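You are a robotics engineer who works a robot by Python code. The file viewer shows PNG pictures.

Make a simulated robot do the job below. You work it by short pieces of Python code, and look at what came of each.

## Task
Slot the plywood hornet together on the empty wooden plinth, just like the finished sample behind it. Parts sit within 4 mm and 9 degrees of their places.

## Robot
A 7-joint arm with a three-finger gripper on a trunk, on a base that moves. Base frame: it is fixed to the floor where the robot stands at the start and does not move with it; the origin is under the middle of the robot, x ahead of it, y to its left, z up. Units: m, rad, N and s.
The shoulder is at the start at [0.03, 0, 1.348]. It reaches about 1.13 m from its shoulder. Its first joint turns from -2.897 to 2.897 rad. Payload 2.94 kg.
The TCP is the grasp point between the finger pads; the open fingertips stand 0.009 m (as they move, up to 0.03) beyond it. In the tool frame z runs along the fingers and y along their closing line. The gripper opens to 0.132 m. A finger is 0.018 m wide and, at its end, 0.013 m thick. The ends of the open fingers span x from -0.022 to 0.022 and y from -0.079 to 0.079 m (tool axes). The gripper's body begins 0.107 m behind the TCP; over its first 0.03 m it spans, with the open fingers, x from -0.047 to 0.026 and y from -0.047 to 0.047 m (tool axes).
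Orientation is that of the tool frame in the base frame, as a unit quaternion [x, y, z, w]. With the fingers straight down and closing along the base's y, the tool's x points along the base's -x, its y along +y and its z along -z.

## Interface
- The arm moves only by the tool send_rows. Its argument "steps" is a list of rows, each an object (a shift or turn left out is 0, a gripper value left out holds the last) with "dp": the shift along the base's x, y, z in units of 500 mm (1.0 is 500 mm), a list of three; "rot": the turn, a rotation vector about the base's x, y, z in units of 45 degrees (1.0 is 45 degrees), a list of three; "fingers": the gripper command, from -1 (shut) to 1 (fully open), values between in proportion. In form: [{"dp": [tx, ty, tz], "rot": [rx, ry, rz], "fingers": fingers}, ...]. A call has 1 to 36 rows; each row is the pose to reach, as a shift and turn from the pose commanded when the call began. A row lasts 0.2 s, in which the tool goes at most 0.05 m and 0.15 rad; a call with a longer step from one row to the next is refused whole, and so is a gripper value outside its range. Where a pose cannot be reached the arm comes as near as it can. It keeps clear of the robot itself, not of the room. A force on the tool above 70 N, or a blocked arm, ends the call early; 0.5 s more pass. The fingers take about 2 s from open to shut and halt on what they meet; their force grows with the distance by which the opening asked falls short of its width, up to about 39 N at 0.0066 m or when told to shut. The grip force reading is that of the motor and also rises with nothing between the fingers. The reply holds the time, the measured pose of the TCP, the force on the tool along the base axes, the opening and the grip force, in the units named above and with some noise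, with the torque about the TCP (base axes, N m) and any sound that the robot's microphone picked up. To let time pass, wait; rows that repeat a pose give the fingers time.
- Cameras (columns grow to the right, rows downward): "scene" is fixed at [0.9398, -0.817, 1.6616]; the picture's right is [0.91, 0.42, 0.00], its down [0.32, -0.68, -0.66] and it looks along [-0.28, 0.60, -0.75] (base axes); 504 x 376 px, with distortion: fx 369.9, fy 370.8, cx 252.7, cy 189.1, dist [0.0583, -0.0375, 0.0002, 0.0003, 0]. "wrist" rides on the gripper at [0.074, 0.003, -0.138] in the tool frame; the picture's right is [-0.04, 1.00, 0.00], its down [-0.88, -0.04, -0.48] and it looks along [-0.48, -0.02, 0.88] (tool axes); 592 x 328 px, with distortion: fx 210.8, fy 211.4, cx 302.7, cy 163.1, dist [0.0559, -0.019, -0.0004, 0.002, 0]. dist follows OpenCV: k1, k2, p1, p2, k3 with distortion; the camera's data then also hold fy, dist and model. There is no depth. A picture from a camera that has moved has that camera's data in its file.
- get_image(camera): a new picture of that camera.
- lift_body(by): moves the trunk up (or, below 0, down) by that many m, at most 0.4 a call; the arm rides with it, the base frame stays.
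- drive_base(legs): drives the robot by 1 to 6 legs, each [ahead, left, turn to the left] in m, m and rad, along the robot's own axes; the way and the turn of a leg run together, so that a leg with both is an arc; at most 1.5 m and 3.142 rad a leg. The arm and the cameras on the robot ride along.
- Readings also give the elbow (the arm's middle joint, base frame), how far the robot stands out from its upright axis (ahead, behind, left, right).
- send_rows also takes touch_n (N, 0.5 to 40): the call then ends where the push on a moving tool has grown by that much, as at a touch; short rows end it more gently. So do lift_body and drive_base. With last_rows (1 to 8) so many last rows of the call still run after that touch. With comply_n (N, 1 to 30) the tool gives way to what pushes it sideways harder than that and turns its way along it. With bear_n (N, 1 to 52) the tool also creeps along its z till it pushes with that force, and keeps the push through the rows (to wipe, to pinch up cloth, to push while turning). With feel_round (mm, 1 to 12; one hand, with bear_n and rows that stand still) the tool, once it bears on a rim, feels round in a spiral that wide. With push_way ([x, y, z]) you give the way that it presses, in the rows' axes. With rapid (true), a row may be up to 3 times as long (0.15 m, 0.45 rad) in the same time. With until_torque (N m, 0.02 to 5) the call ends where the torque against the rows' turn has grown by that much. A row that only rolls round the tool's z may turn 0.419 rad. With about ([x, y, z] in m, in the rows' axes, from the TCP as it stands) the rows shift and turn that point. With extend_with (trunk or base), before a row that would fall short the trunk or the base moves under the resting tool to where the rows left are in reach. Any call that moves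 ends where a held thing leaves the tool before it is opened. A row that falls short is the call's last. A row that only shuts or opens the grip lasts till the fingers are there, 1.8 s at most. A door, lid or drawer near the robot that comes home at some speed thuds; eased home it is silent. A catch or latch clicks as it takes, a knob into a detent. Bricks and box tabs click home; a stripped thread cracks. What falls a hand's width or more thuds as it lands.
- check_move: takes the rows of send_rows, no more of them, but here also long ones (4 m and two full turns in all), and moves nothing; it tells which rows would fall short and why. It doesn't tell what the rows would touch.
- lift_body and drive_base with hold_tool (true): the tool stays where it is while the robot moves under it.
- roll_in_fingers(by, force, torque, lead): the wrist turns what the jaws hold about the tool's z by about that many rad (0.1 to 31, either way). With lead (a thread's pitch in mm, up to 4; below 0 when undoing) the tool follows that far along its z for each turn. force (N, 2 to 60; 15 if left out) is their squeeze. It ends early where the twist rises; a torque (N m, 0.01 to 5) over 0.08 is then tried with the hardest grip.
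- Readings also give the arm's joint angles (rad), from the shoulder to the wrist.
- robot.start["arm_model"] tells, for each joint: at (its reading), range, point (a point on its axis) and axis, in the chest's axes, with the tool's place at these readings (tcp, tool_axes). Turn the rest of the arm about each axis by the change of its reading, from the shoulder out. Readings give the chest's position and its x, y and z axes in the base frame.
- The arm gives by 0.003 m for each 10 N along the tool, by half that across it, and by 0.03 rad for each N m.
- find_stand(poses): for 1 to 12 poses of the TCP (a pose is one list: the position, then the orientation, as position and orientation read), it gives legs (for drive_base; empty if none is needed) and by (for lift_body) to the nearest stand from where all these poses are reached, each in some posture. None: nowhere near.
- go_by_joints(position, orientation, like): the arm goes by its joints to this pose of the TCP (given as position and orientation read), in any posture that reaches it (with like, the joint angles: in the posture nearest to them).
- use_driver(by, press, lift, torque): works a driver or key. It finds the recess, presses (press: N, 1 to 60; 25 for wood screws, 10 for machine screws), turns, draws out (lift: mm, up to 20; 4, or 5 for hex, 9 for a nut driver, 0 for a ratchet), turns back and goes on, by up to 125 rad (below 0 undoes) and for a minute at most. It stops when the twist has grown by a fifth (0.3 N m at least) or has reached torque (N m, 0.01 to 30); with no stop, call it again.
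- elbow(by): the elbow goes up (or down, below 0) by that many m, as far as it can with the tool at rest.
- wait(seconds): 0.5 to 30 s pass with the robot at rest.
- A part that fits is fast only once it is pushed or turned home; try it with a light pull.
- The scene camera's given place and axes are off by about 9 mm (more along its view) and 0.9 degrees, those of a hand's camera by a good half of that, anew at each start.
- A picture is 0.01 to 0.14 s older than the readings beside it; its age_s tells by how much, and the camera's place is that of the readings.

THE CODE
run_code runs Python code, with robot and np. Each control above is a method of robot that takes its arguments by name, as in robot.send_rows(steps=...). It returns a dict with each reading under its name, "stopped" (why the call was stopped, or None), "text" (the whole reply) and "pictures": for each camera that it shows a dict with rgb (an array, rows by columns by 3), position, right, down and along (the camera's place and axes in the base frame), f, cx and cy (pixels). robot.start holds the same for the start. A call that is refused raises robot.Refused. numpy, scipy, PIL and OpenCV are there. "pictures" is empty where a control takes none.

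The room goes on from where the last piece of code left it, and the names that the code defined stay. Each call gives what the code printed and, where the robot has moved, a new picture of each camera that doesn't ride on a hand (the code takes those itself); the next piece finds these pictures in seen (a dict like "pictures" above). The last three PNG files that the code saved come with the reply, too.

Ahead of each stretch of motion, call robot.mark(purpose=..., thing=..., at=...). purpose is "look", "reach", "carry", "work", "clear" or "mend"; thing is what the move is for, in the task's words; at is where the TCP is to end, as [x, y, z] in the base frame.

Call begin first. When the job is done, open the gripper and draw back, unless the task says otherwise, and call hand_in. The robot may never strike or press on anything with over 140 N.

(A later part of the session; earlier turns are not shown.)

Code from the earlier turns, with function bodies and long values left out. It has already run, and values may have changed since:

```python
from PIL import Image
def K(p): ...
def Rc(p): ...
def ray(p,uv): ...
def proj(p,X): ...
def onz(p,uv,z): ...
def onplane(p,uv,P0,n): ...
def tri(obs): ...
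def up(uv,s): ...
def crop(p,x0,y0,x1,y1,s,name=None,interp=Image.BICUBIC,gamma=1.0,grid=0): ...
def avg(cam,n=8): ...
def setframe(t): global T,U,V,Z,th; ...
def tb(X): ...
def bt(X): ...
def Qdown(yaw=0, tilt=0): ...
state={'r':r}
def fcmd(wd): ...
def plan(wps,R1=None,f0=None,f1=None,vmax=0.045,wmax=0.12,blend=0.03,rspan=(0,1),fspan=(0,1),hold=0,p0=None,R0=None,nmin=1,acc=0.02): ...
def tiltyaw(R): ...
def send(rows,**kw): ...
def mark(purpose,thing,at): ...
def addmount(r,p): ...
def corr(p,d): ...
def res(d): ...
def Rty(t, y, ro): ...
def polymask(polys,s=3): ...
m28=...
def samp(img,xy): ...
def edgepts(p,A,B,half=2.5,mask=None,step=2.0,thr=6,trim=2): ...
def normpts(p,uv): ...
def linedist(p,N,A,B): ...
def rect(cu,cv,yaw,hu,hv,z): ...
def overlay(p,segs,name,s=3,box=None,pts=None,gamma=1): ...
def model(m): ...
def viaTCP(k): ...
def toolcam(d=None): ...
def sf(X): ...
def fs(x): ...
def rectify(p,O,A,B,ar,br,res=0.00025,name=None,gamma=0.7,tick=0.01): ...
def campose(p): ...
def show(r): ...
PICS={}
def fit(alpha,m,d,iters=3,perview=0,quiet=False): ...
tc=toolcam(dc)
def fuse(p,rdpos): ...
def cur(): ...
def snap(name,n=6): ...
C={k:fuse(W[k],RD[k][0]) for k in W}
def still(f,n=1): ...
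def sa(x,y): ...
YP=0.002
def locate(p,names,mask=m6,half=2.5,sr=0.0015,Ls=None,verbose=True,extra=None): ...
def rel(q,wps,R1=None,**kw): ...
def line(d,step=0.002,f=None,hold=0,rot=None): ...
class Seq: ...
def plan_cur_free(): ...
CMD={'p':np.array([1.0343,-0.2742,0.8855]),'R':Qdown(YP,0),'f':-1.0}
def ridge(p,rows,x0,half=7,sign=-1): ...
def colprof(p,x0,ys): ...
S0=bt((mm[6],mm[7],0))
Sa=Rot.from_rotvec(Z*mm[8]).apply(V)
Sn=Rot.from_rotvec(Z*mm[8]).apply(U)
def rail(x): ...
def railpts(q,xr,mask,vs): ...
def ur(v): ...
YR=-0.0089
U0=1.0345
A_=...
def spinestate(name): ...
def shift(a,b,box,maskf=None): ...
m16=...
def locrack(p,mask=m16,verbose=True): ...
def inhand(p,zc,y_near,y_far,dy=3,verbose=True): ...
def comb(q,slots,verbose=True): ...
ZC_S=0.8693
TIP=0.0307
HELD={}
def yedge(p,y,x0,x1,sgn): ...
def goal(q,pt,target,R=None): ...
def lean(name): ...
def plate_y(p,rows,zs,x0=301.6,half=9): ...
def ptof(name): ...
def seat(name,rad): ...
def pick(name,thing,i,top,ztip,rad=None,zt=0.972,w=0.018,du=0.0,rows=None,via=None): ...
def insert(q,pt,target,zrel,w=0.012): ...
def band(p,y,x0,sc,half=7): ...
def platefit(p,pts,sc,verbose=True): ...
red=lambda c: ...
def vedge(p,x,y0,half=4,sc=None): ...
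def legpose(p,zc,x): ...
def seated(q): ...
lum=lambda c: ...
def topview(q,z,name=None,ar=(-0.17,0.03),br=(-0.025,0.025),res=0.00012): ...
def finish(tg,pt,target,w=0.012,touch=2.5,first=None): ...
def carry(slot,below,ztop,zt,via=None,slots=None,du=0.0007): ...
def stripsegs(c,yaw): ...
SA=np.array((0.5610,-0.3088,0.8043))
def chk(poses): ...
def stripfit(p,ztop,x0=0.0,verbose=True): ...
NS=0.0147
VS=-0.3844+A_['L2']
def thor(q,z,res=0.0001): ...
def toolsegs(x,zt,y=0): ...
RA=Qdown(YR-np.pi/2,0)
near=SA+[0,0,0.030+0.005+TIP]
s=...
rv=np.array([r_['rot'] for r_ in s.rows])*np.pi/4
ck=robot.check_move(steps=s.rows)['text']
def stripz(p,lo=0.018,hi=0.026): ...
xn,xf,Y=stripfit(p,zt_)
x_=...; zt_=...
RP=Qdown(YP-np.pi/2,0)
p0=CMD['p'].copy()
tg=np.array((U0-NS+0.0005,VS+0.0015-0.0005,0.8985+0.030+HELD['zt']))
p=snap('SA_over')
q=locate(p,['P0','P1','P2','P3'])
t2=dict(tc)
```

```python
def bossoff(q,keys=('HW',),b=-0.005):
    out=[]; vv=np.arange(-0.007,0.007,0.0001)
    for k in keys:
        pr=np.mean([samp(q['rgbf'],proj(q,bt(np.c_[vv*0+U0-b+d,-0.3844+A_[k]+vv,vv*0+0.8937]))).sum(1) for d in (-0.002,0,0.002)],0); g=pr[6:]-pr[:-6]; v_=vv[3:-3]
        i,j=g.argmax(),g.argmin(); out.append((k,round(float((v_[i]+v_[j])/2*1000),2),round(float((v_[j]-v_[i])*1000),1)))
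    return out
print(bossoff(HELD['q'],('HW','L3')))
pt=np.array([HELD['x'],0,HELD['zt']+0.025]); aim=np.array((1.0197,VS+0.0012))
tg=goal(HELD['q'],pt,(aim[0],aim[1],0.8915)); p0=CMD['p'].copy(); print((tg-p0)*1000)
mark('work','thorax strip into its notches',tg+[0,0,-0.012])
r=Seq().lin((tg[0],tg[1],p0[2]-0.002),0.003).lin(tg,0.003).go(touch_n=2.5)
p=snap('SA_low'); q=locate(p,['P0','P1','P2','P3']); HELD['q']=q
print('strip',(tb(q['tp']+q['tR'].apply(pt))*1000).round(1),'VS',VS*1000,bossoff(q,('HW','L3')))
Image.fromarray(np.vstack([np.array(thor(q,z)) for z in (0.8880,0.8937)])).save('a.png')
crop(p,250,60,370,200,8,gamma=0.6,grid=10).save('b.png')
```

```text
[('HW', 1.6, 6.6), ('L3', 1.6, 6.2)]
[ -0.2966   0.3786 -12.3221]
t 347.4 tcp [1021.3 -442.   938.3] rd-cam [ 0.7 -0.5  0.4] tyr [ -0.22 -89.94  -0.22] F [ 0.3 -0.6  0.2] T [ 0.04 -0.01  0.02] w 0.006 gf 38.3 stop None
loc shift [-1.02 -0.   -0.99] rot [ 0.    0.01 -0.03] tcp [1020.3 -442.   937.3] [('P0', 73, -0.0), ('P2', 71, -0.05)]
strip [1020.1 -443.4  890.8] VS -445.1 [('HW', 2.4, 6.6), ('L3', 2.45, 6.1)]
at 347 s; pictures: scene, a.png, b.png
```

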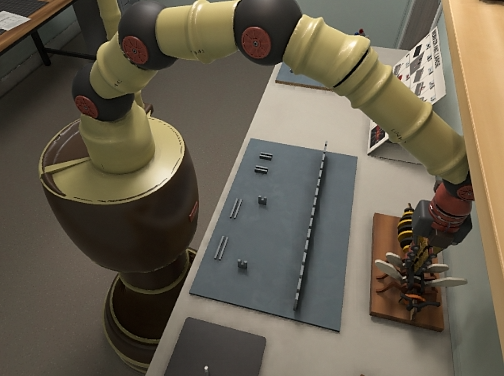

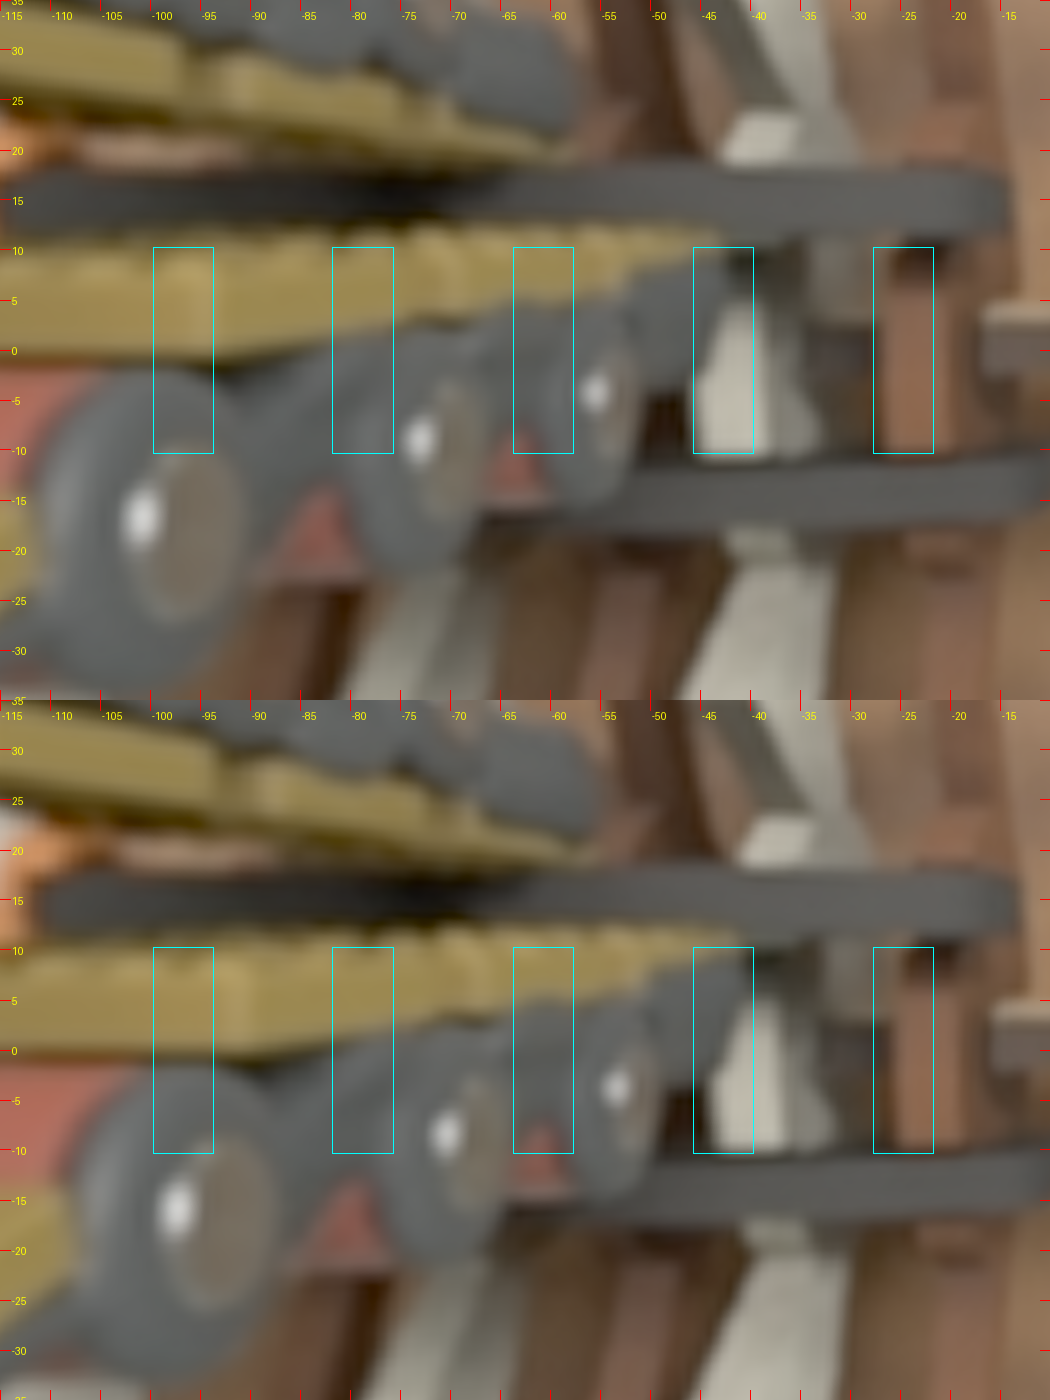

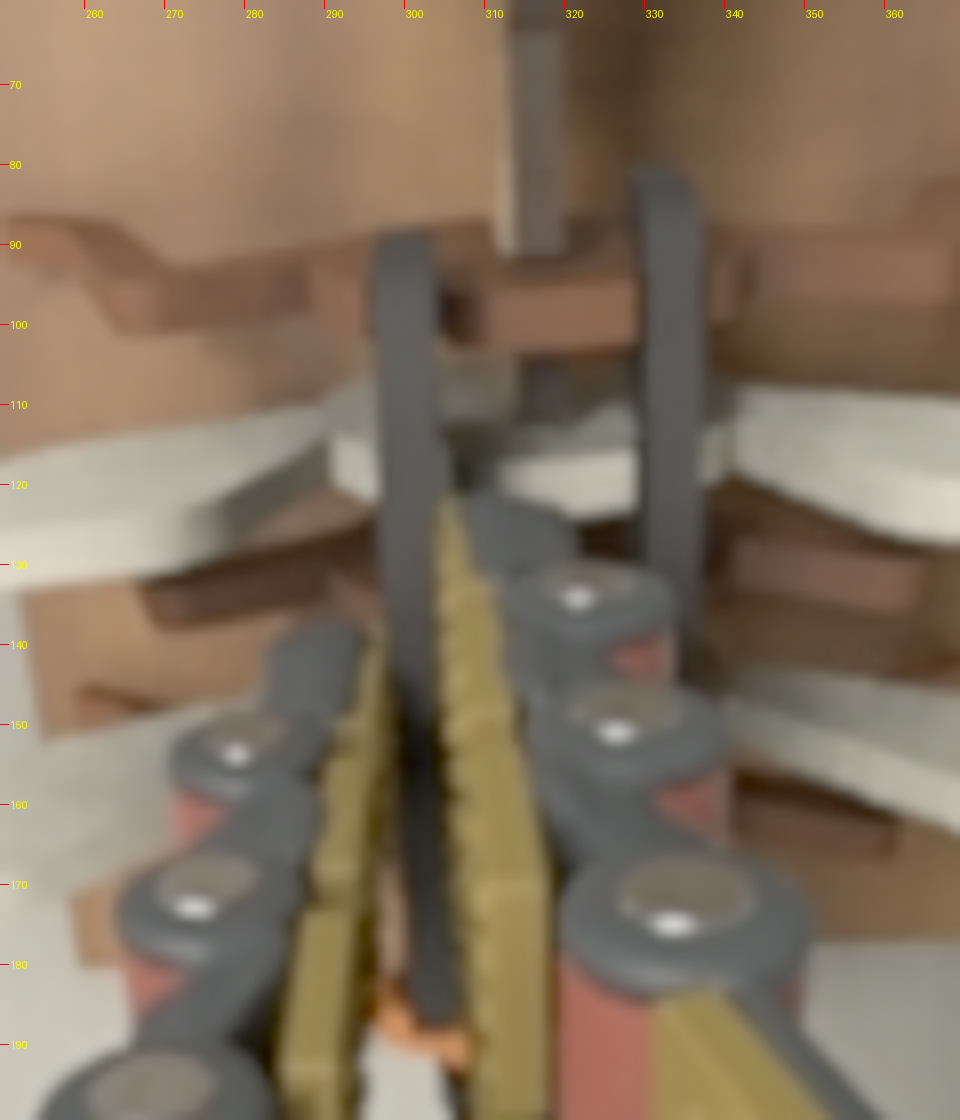

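```python
p0=CMD['p'].copy(); tg=p0+[-0.0004,0.0008,0.9250-0.9373]
r=Seq().lin((tg[0],tg[1],p0[2]-0.001),0.002).lin(tg,0.0022).go(touch_n=3)
p=snap('SA_in'); q=locate(p,['P0','P1','P2','P3']); HELD['q']=q; bo=bossoff(q,('HW','L3'),b=-0.007)
X=tb(q['tp']+q['tR'].apply(pt)); print('strip',(X*1000).round(1),'plates at',VS*1000+bo[1][1],bo)
ims=[crop(p,260,60,360,200,8,gamma=0.6,grid=10)]
if not r['stopped'] and abs(X[1]*1000-VS*1000-bo[1][1])<1.0 and abs(X[0]-1.0197)<0.001 and tb(q['tp'])[2]<0.9265:
    mark('clear','thorax strip',CMD['p']); Seq().grip(0.0098).go()
    p=snap('SA_rel',4); q=locate(p,['P0','P1','P2','P3'],mask=m16); HELD['qrel']=q; bo=bossoff(q,('HW','L3'),b=-0.007)
    ims.append(overlay(q,stripsegs((1.0197,VS+bo[1][1]/1000,0.865),YP)+stripsegs((1.0489,VS+bo[1][1]/1000,0.865),YP),None,8,(260,60,360,200),gamma=0.6))
Image.fromarray(np.hstack([np.array(x) for x in ims])).save('a.png')
```

```text
t 349.3 tcp [1020.4 -440.5  925.9] rd-cam [ 0.4 -1.1  1. ] tyr [ -0.36 -90.    -0.36] F [ 0.7  0.1 -1.3] T [ 0.01 -0.02 -0.04] w 0.006 gf 38.3 stop None
loc shift [-1.16 -0.   -0.8 ] rot [-0.    0.02 -0.02] tcp [1019.3 -440.5  925.1] [('P0', 73, 0.0), ('P2', 69, -0.02)]
strip [1019.  -441.8  878.6] plates at -443.1 [('HW', 2.35, 6.1), ('L3', 2.0, 6.2)]
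at 349 s; pictures: scene, a.png
```

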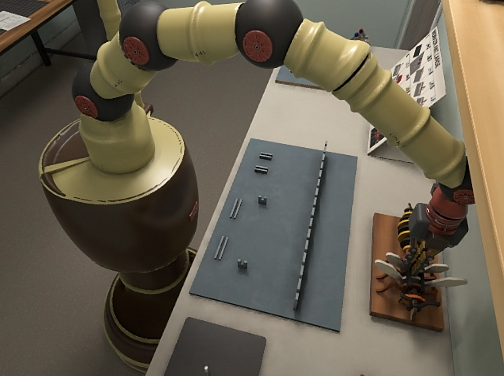

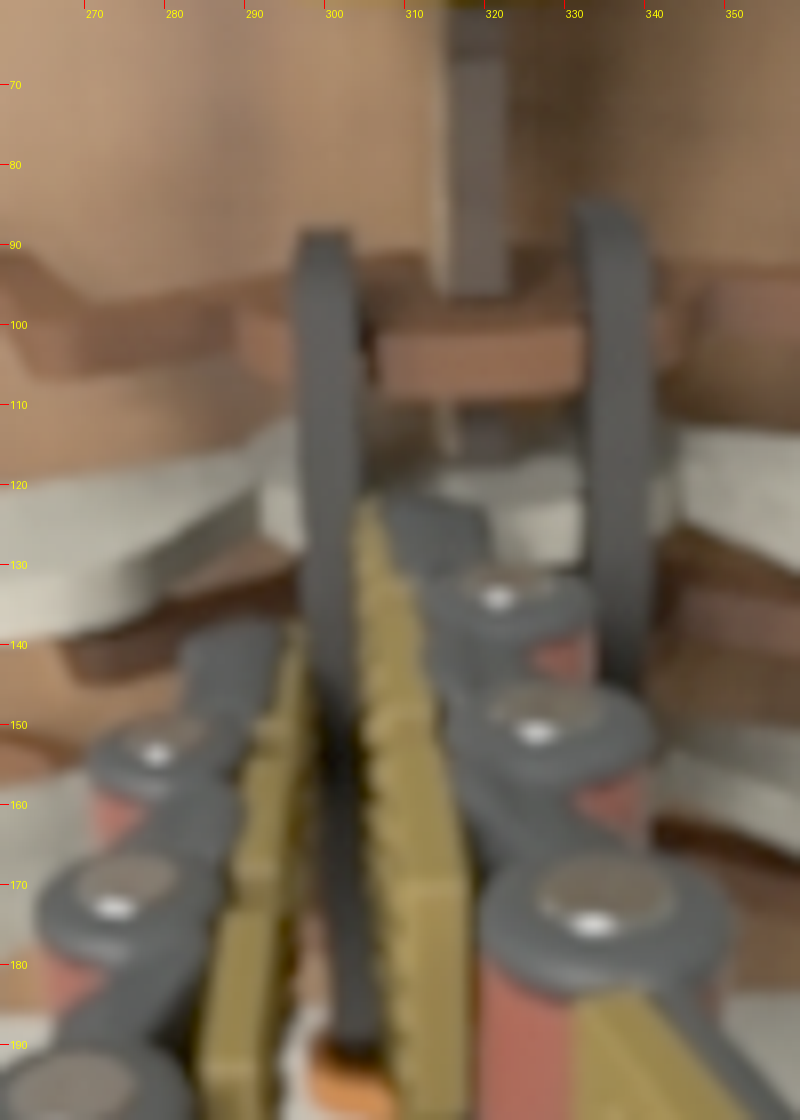

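```python
def endoff(q):
    a=vedge(q,299.8,88.2,3); b=vedge(q,335,84.5,4); zb=tb(q['tp'])[2]-HELD['zt']-0.030
    A=tb(onz(q,np.array([[299.8,a]]),zb))[0]; B=tb(onz(q,np.array([[335,b]]),0.865))[0]; print('ends',a,b,A*1000,B*1000); return A[1]-B[1]
d=endoff(HELD['q']); d=float(np.clip((d+0.0011)/2,0,0.0012)); print(d)
r=Seq().lin(CMD['p']+[0.0004,-d,0],0.002).go()
p=snap('SA_in2',3); q=locate(p,['P0','P1','P2','P3']); bo=bossoff(q,('HW','L3'),b=-0.007)
X=tb(q['tp']+q['tR'].apply(pt)); print('strip',(X*1000).round(1),'plates at',VS*1000+bo[1][1],bo); d=endoff(q)
ims=[crop(p,260,60,360,200,8,gamma=0.6,grid=10)]
if abs((X[1]*1000-VS*1000-bo[1][1]+d*1000)/2)<1.0:
    mark('clear','thorax strip',CMD['p']); Seq().grip(0.0098).go()
    p=snap('SA_rel',4); q=locate(p,['P0','P1','P2','P3'],mask=m16); HELD['qrel']=q; bo=bossoff(q,('HW','L3'),b=-0.007)
    ims.append(overlay(q,stripsegs((1.0197,VS+bo[1][1]/1000,0.865),YP)+stripsegs((1.0489,VS+bo[1][1]/1000,0.865),YP),None,8,(260,60,360,200),gamma=0.6))
Image.fromarray(np.hstack([np.array(x) for x in ims])).save('a.png')
```

```text
ends 88.09999999999984 84.49999999999977 [1018.6387 -396.8401  873.6346] [1049.7412 -396.4927  865.    ]
0.0003762891446769996
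t 349.6 tcp [1020.7 -440.5  926. ] rd-cam [ 0.4 -1.1  1. ] tyr [ -0.33 -90.    -0.33] F [ 0.4  0.3 -0.9] T [ 0.    0.01 -0.01] w 0.006 gf 37.6 stop None
loc shift [-1.19 -0.   -0.93] rot [-0.    0.02  0.  ] tcp [1019.5 -440.6  925.1] [('P0', 71, -0.02), ('P2', 70, -0.04)]
strip [1019.2 -441.9  878.6] plates at -443.1 [('HW', 2.35, 6.1), ('L3', 2.0, 6.2)]
ends 88.09999999999984 84.49999999999977 [1018.8833 -396.9053  873.5573] [1049.9788 -396.5386  865.    ]
t 350.3 tcp [1020.5 -440.7  925.7] rd-cam [-0.3 -0.4  0.8] tyr [ -0.28 -89.95  -0.28] F [-0.3 -0.6  0.2] T [ 0.   -0.04  0.01] w 0.01 gf 0.1 stop None
    ['mean force: [-0.01, -0.17, -0.07]']
loc shift [-0.7   0.45 -0.22] rot [ 0.01  0.01 -0.03] tcp [1019.8 -440.3  925.5] [('P0', 72, 0.02), ('P2', 69, 0.0), ('P3', 5, -0.03)]
at 350 s; pictures: scene, a.png
```

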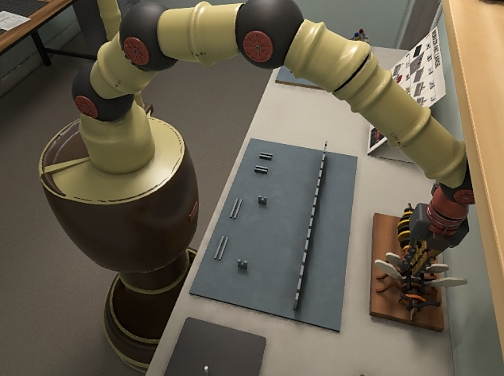

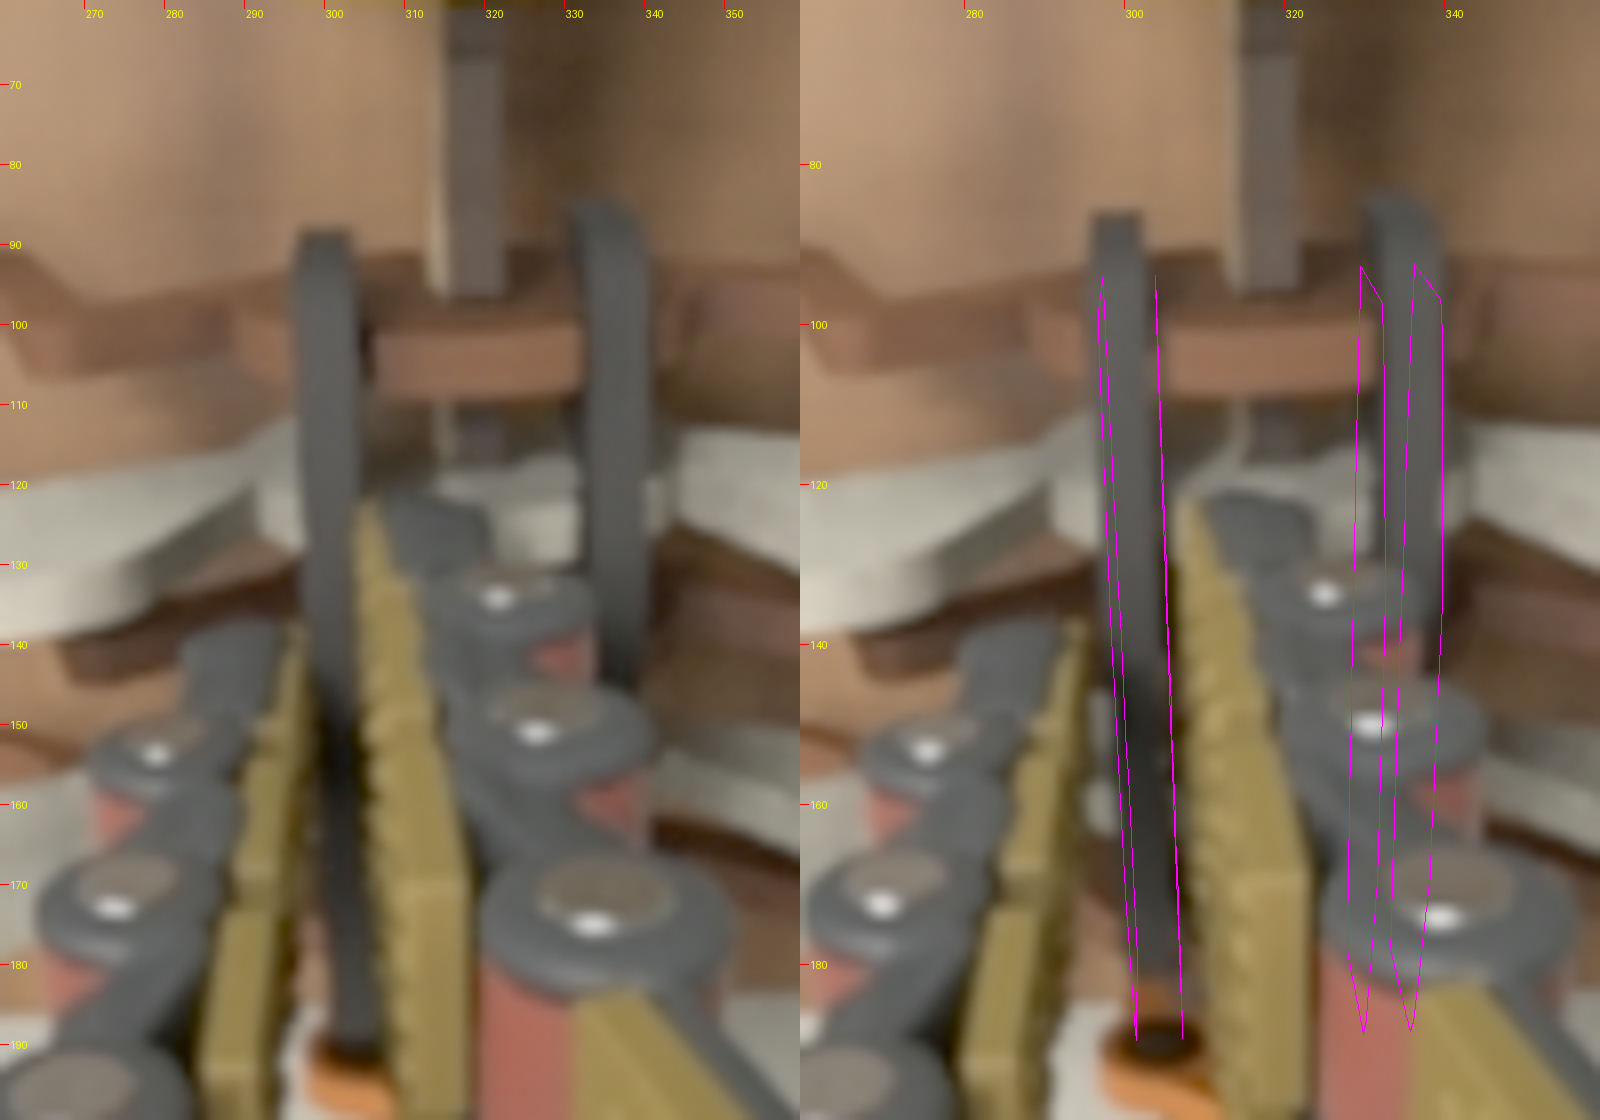

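```python
print(bo)
for k in (2,3,4):
    q=C[k]; print(k,sf(q['position']).round(3),[sf(q['tp']).round(3) if 'tp' in q else None], 'along',np.round([q['along']@Sn,q['along']@Sa,q['along'][2]],3),'right',np.round([q['right']@Sn,q['right']@Sa,q['right'][2]],3))
overlay(HELD['qrel'],stripsegs((1.0197,VS+0.0028,0.865),YP)+stripsegs((1.0489,VS+0.0028,0.865),YP),'a.png',8,(260,60,360,200),gamma=0.6)
```

```text
[('HW', -4.1, 2.0), ('L3', -3.6, -6.2)]
2 [-0.354 -0.084  1.136] [array([-0.2  , -0.052,  1.13 ])] along [ 0.978  0.204 -0.029] right [-0.203  0.978  0.04 ]
3 [-0.174  0.008  1.049] [array([-0.032,  0.007,  0.984])] along [ 0.914 -0.008 -0.405] right [0.02  1.    0.024]
4 [-0.132  0.019  1.122] [array([-0.043,  0.021,  0.993])] along [ 0.574  0.011 -0.819] right [-0.008  1.     0.007]
at 350 s; pictures: a.png
```

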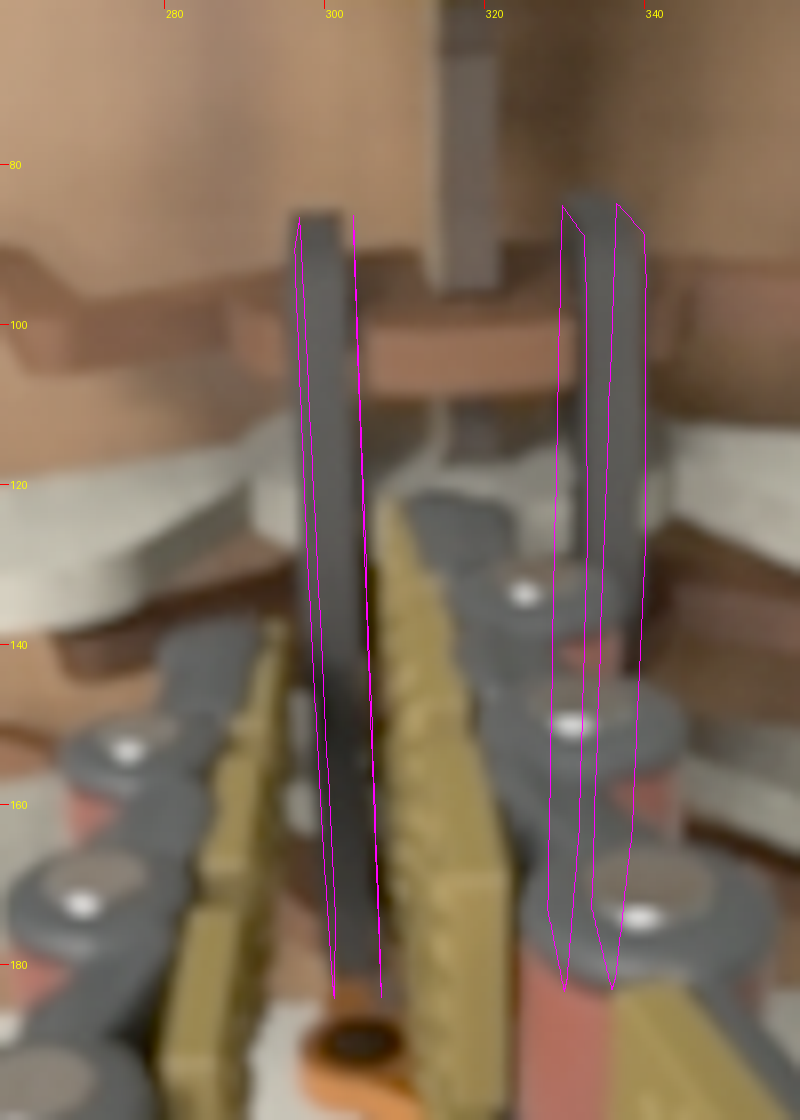

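```python
p0=CMD['p'].copy(); fin=np.array((0.915,-0.385,1.025)); RF=Qdown(0,0.70)
s=Seq().path([(p0[0],p0[1],0.985),(0.97,-0.42,1.012),fin],RF,w=0.132,blend=[0.015,0.03],rspan=(0.28,1.0),fspan=(0.33,1.0),wmax=0.13)
ck=robot.check_move(steps=s.rows)['text']; print(len(s.rows),ck)
assert 'every row' in ck
mark('clear','finished hornet',fin)
s.go()
p=snap('final',10)
crop(p,150,10,460,170,6,gamma=0.65,grid=10).save('a.png')
sc=avg('scene',12); crop(sc,355,185,485,345,8,gamma=0.7,grid=10).save('b.png')
crop(p,0,0,592,328,3,gamma=0.7).save('c.png')
```

```text
25 every row is in reach
t 355.8 tcp [ 914.1 -383.7 1024.2] rd-cam [ 0.2 -0.1  0.7] tyr [39.92  0.01 -0.2 ] F [ 0.7 -0.  -0.2] T [-0.   -0.01 -0.01] w 0.1308 gf 0.1 stop None
at 356 s; pictures: scene, a.png, b.png, c.png
```

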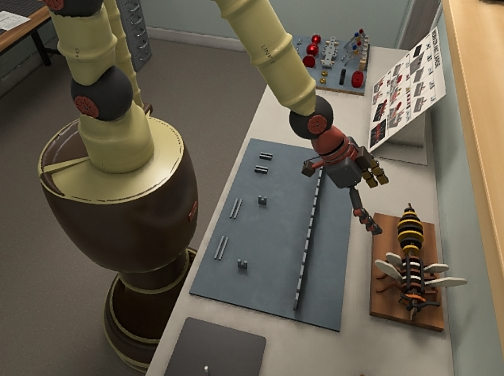

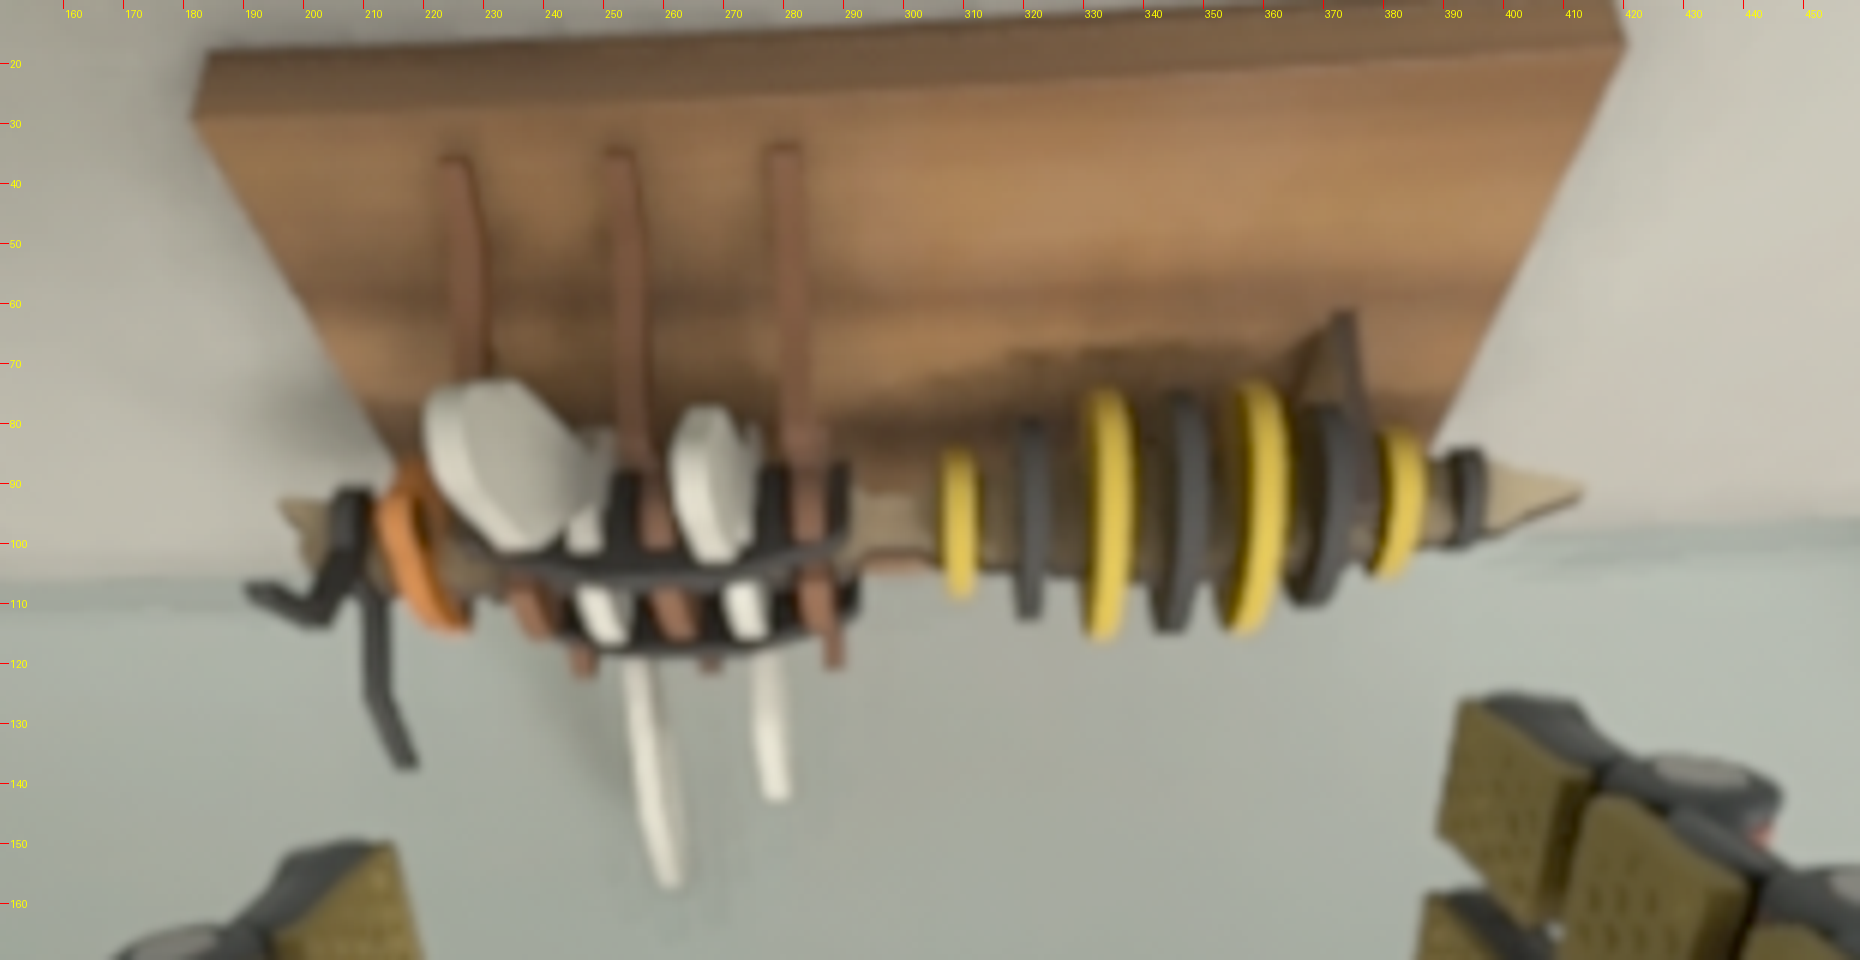

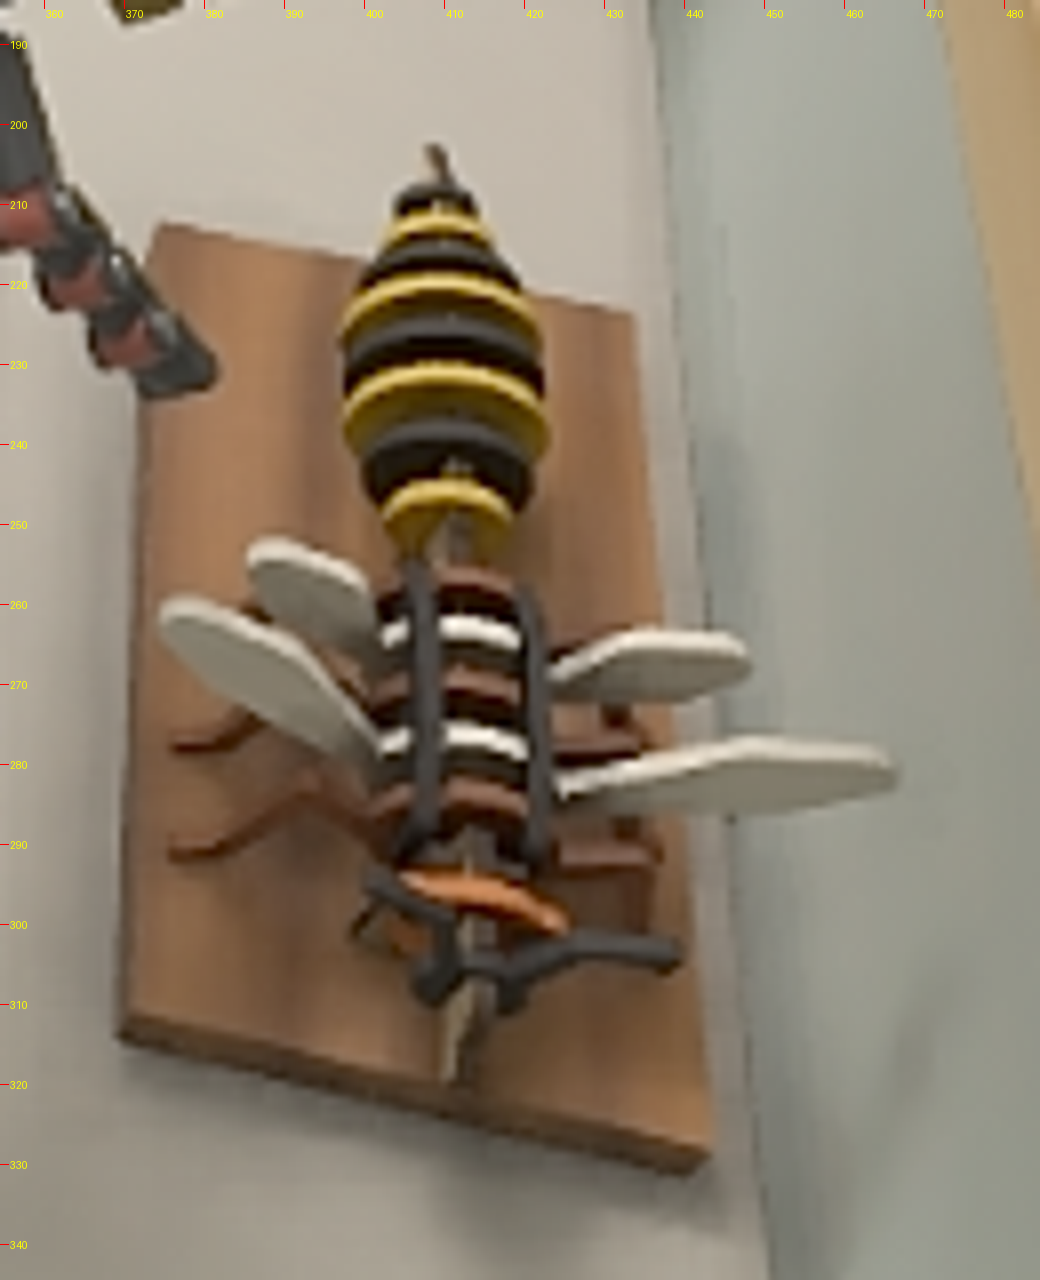

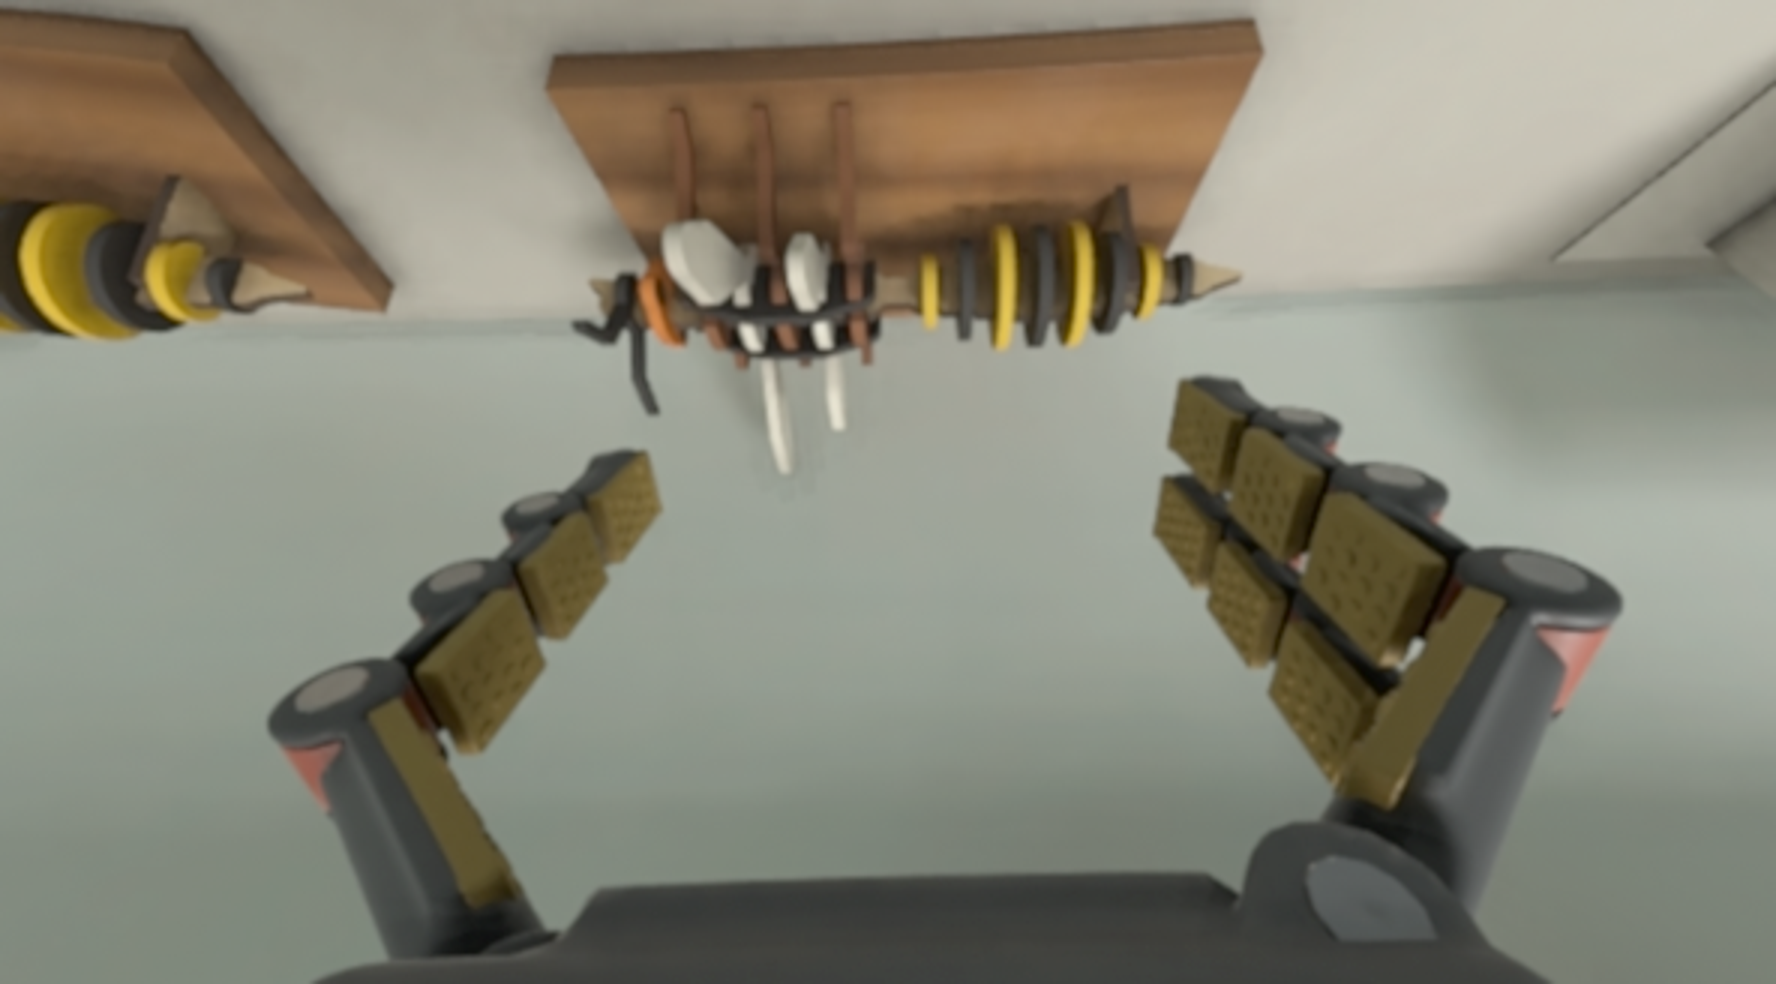

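```python
q=locate(PICS['final'],['P0','P1','P3'],mask=m28)
A=np.array(rectify(q,bt((U0,-0.3844,0)),V,Z,(-0.175,0.175),(0.825,0.925),res=0.0002,gamma=0.6))
B=np.array(rectify(C[3],np.array([S0[0],S0[1],0]),Sa,Z,(-0.175,0.175),(0.825,0.925),res=0.0002,gamma=0.6))
Image.fromarray(np.vstack([A,B])).save('a.png')
A=np.array(rectify(q,bt((U0-0.0177,-0.3844,0)),V,Z,(-0.14,0.02),(0.85,0.925),res=0.0001,gamma=0.55,tick=0.005))
B=np.array(rectify(C[3],np.array([S0[0],S0[1],0])-0.0177*Sn,Sa,Z,(-0.14,0.02),(0.85,0.925),res=0.0001,gamma=0.55,tick=0.005))
Image.fromarray(np.vstack([A,B])).save('b.png')
print(tb(q['position']))
```

```text
loc shift [-0.37 -0.51  0.32] rot [ 0.01 -0.01 -0.04] tcp [ 913.7 -384.2 1024.5] [('P0', 117, 0.02), ('P1', 40, 0.02), ('P3', 36, 0.01)]
[ 0.7688 -0.3813  1.0842]
at 356 s; pictures: a.png, b.png
```

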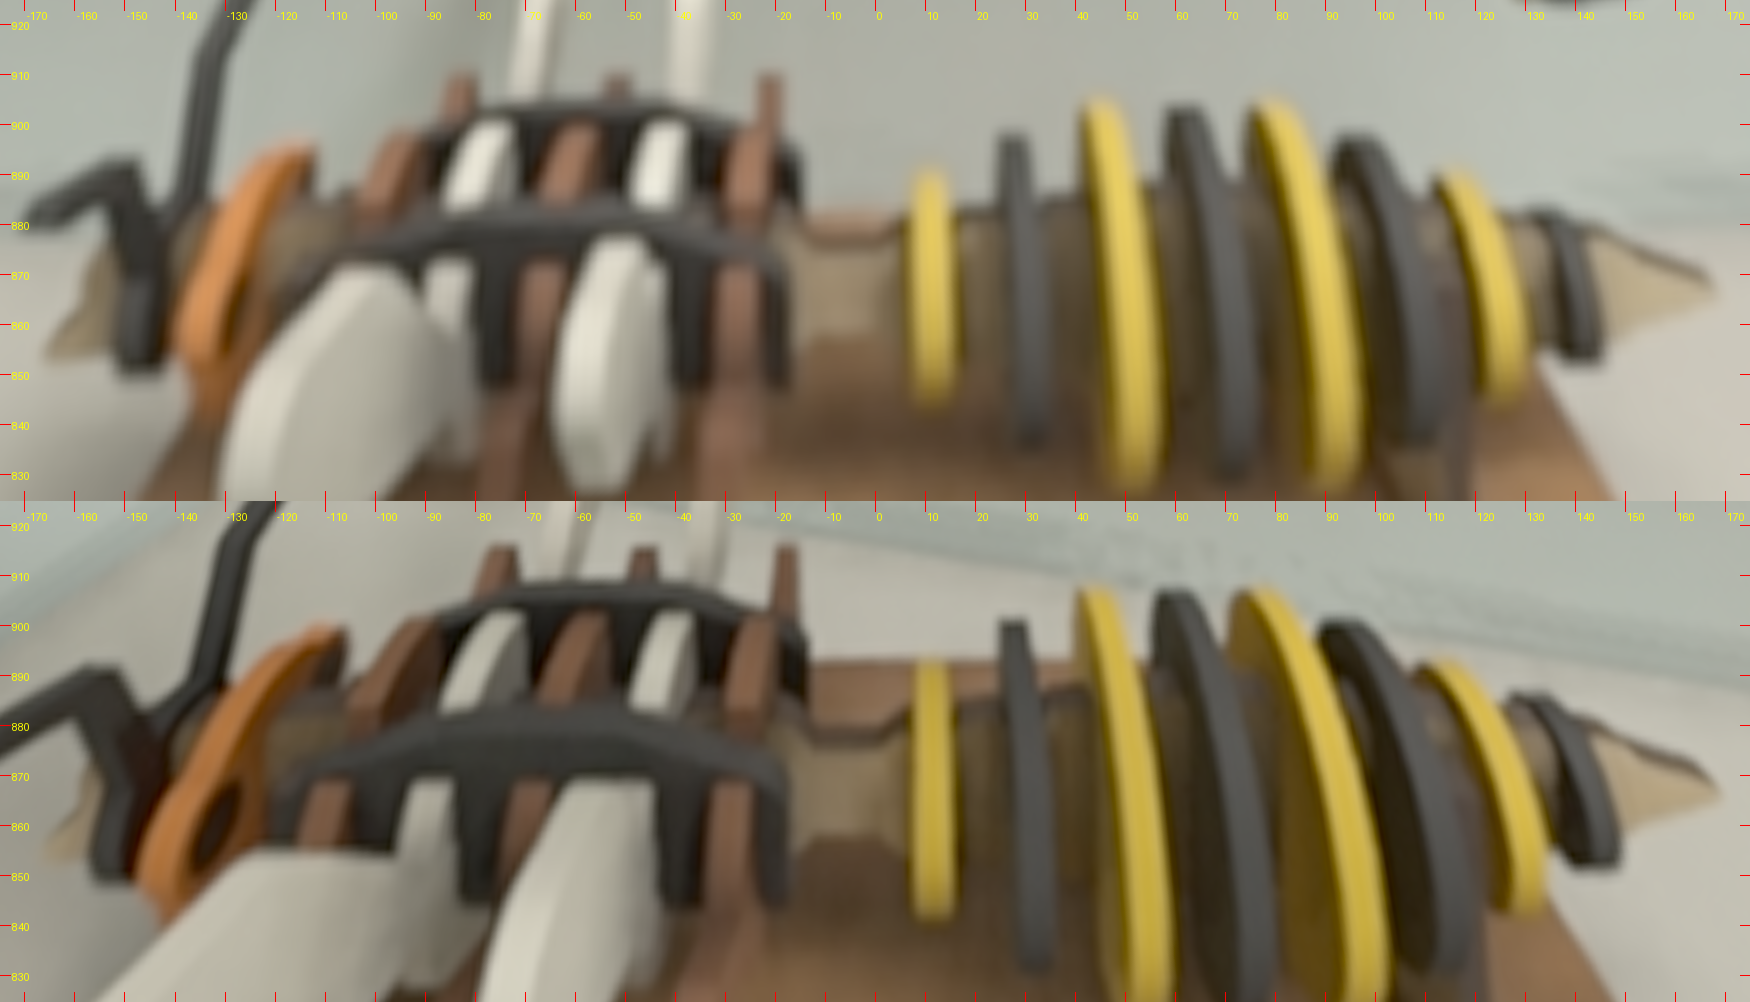

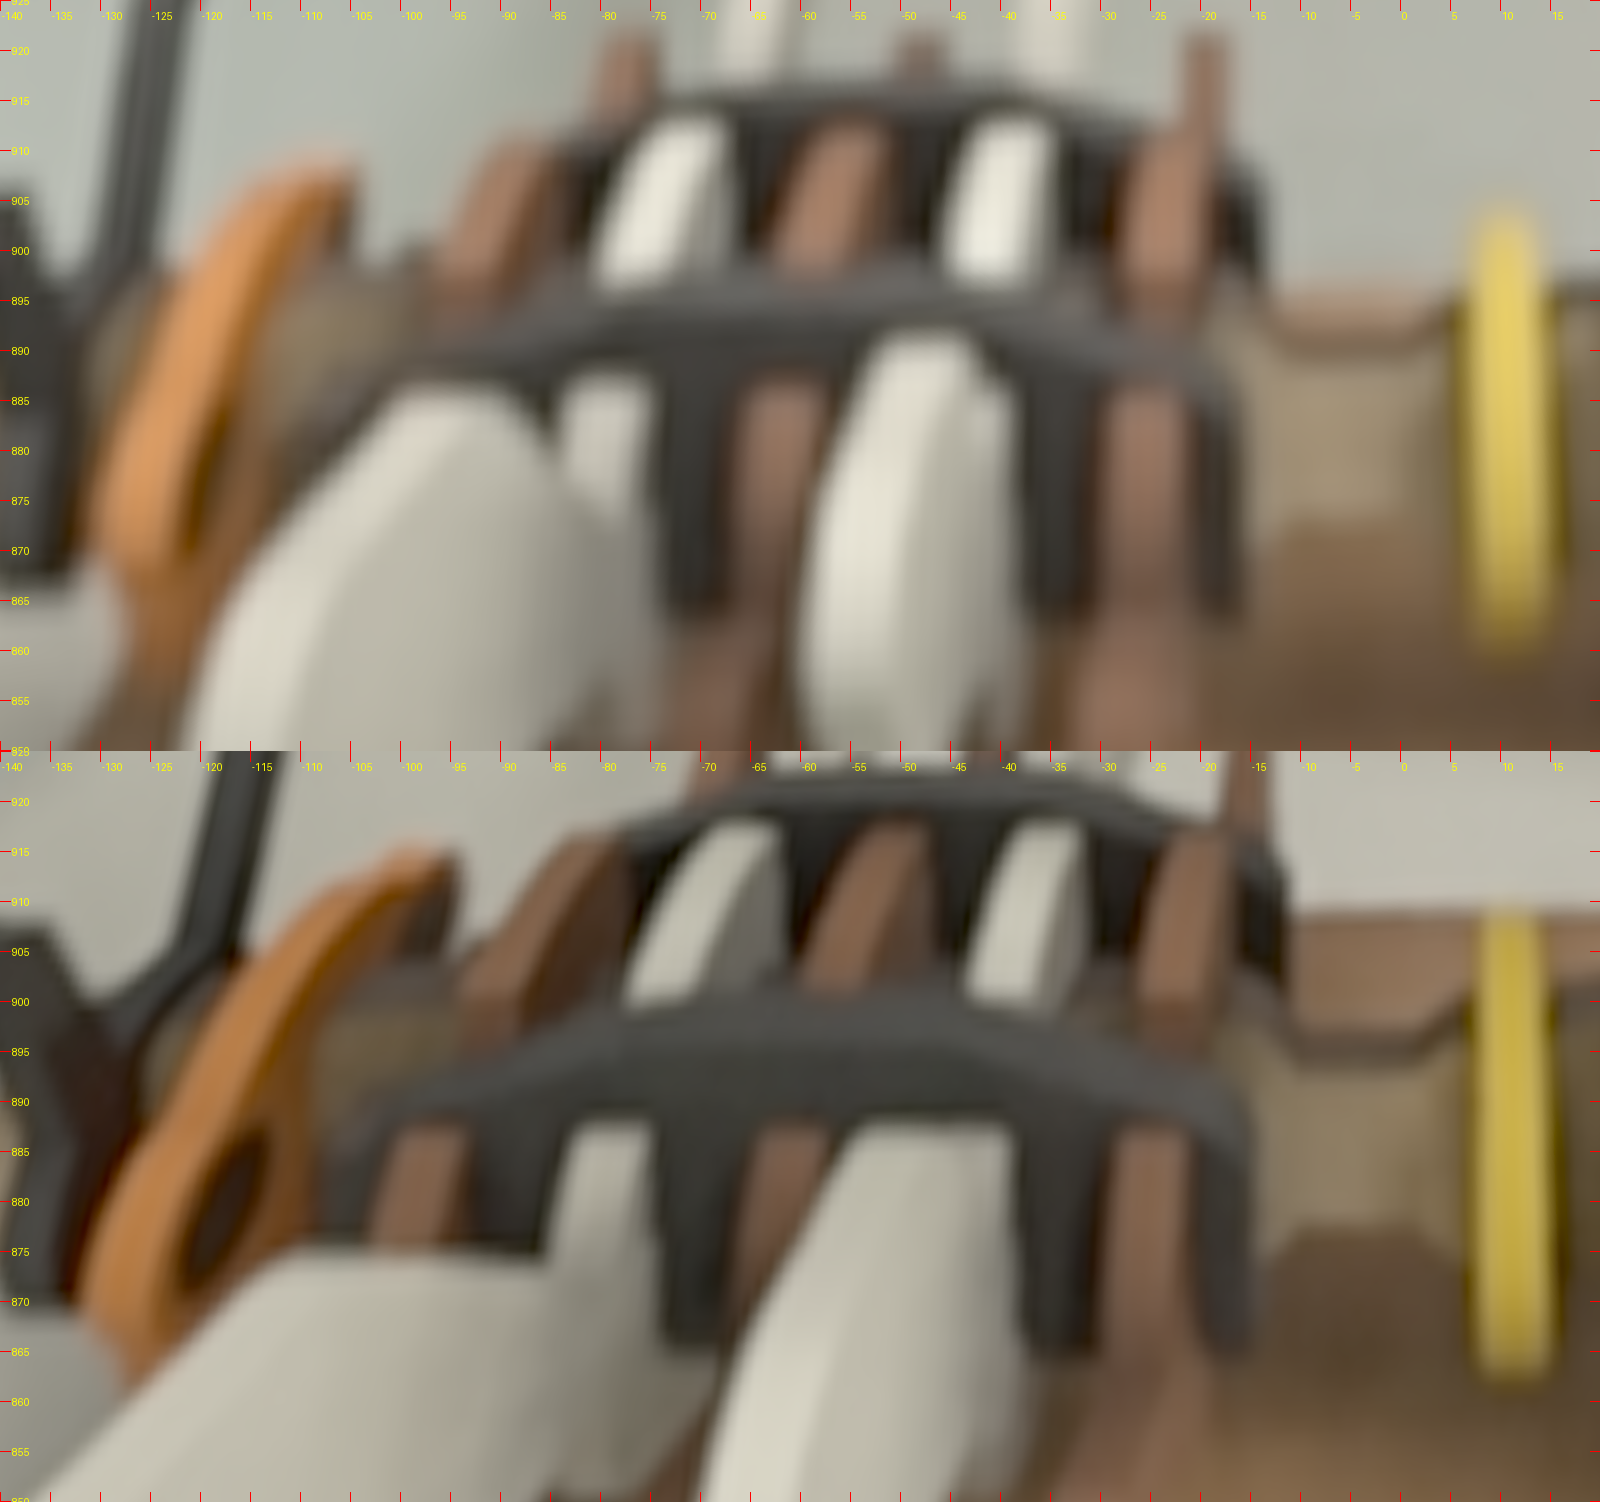

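```python
rads=dict(Y1=0.0185,B1=0.0245,Y2=0.030,B2=0.0298,Y3=0.030,B3=0.0245,Y4=0.0185,B4=0.0125)
def discsegs(f):
    S=[]; t=np.linspace(-0.7,np.pi+0.2,25)
    for k,r_ in rads.items():
        for d in (-0.003,0.003):
            P=[f(-r_*np.cos(a),A_[k]+d,ZC_S+r_*np.sin(a)) for a in t]; S+=list(zip(P[:-1],P[1:]))
    return S
A=overlay(q,discsegs(lambda n,a,z:bt((U0+n,-0.3844+a,z))),None,13,(300,68,420,120),gamma=0.6)
B=overlay(C[3],discsegs(lambda n,a,z:fs((n,a,z))),None,10,(295,38,451,108),gamma=0.6)
Image.fromarray(np.vstack([np.array(A),np.array(B)])).save('a.png')
q2=locate(PICS['B2_rel'],['P0','P1','P2','P3'],mask=m16,verbose=False)
overlay(q2,discsegs(lambda n,a,z:bt((U0+n,-0.3844+a,z))),'b.png',10,(235,92,400,170),gamma=0.6)
```

```text
at 356 s; pictures: a.png, b.png
```

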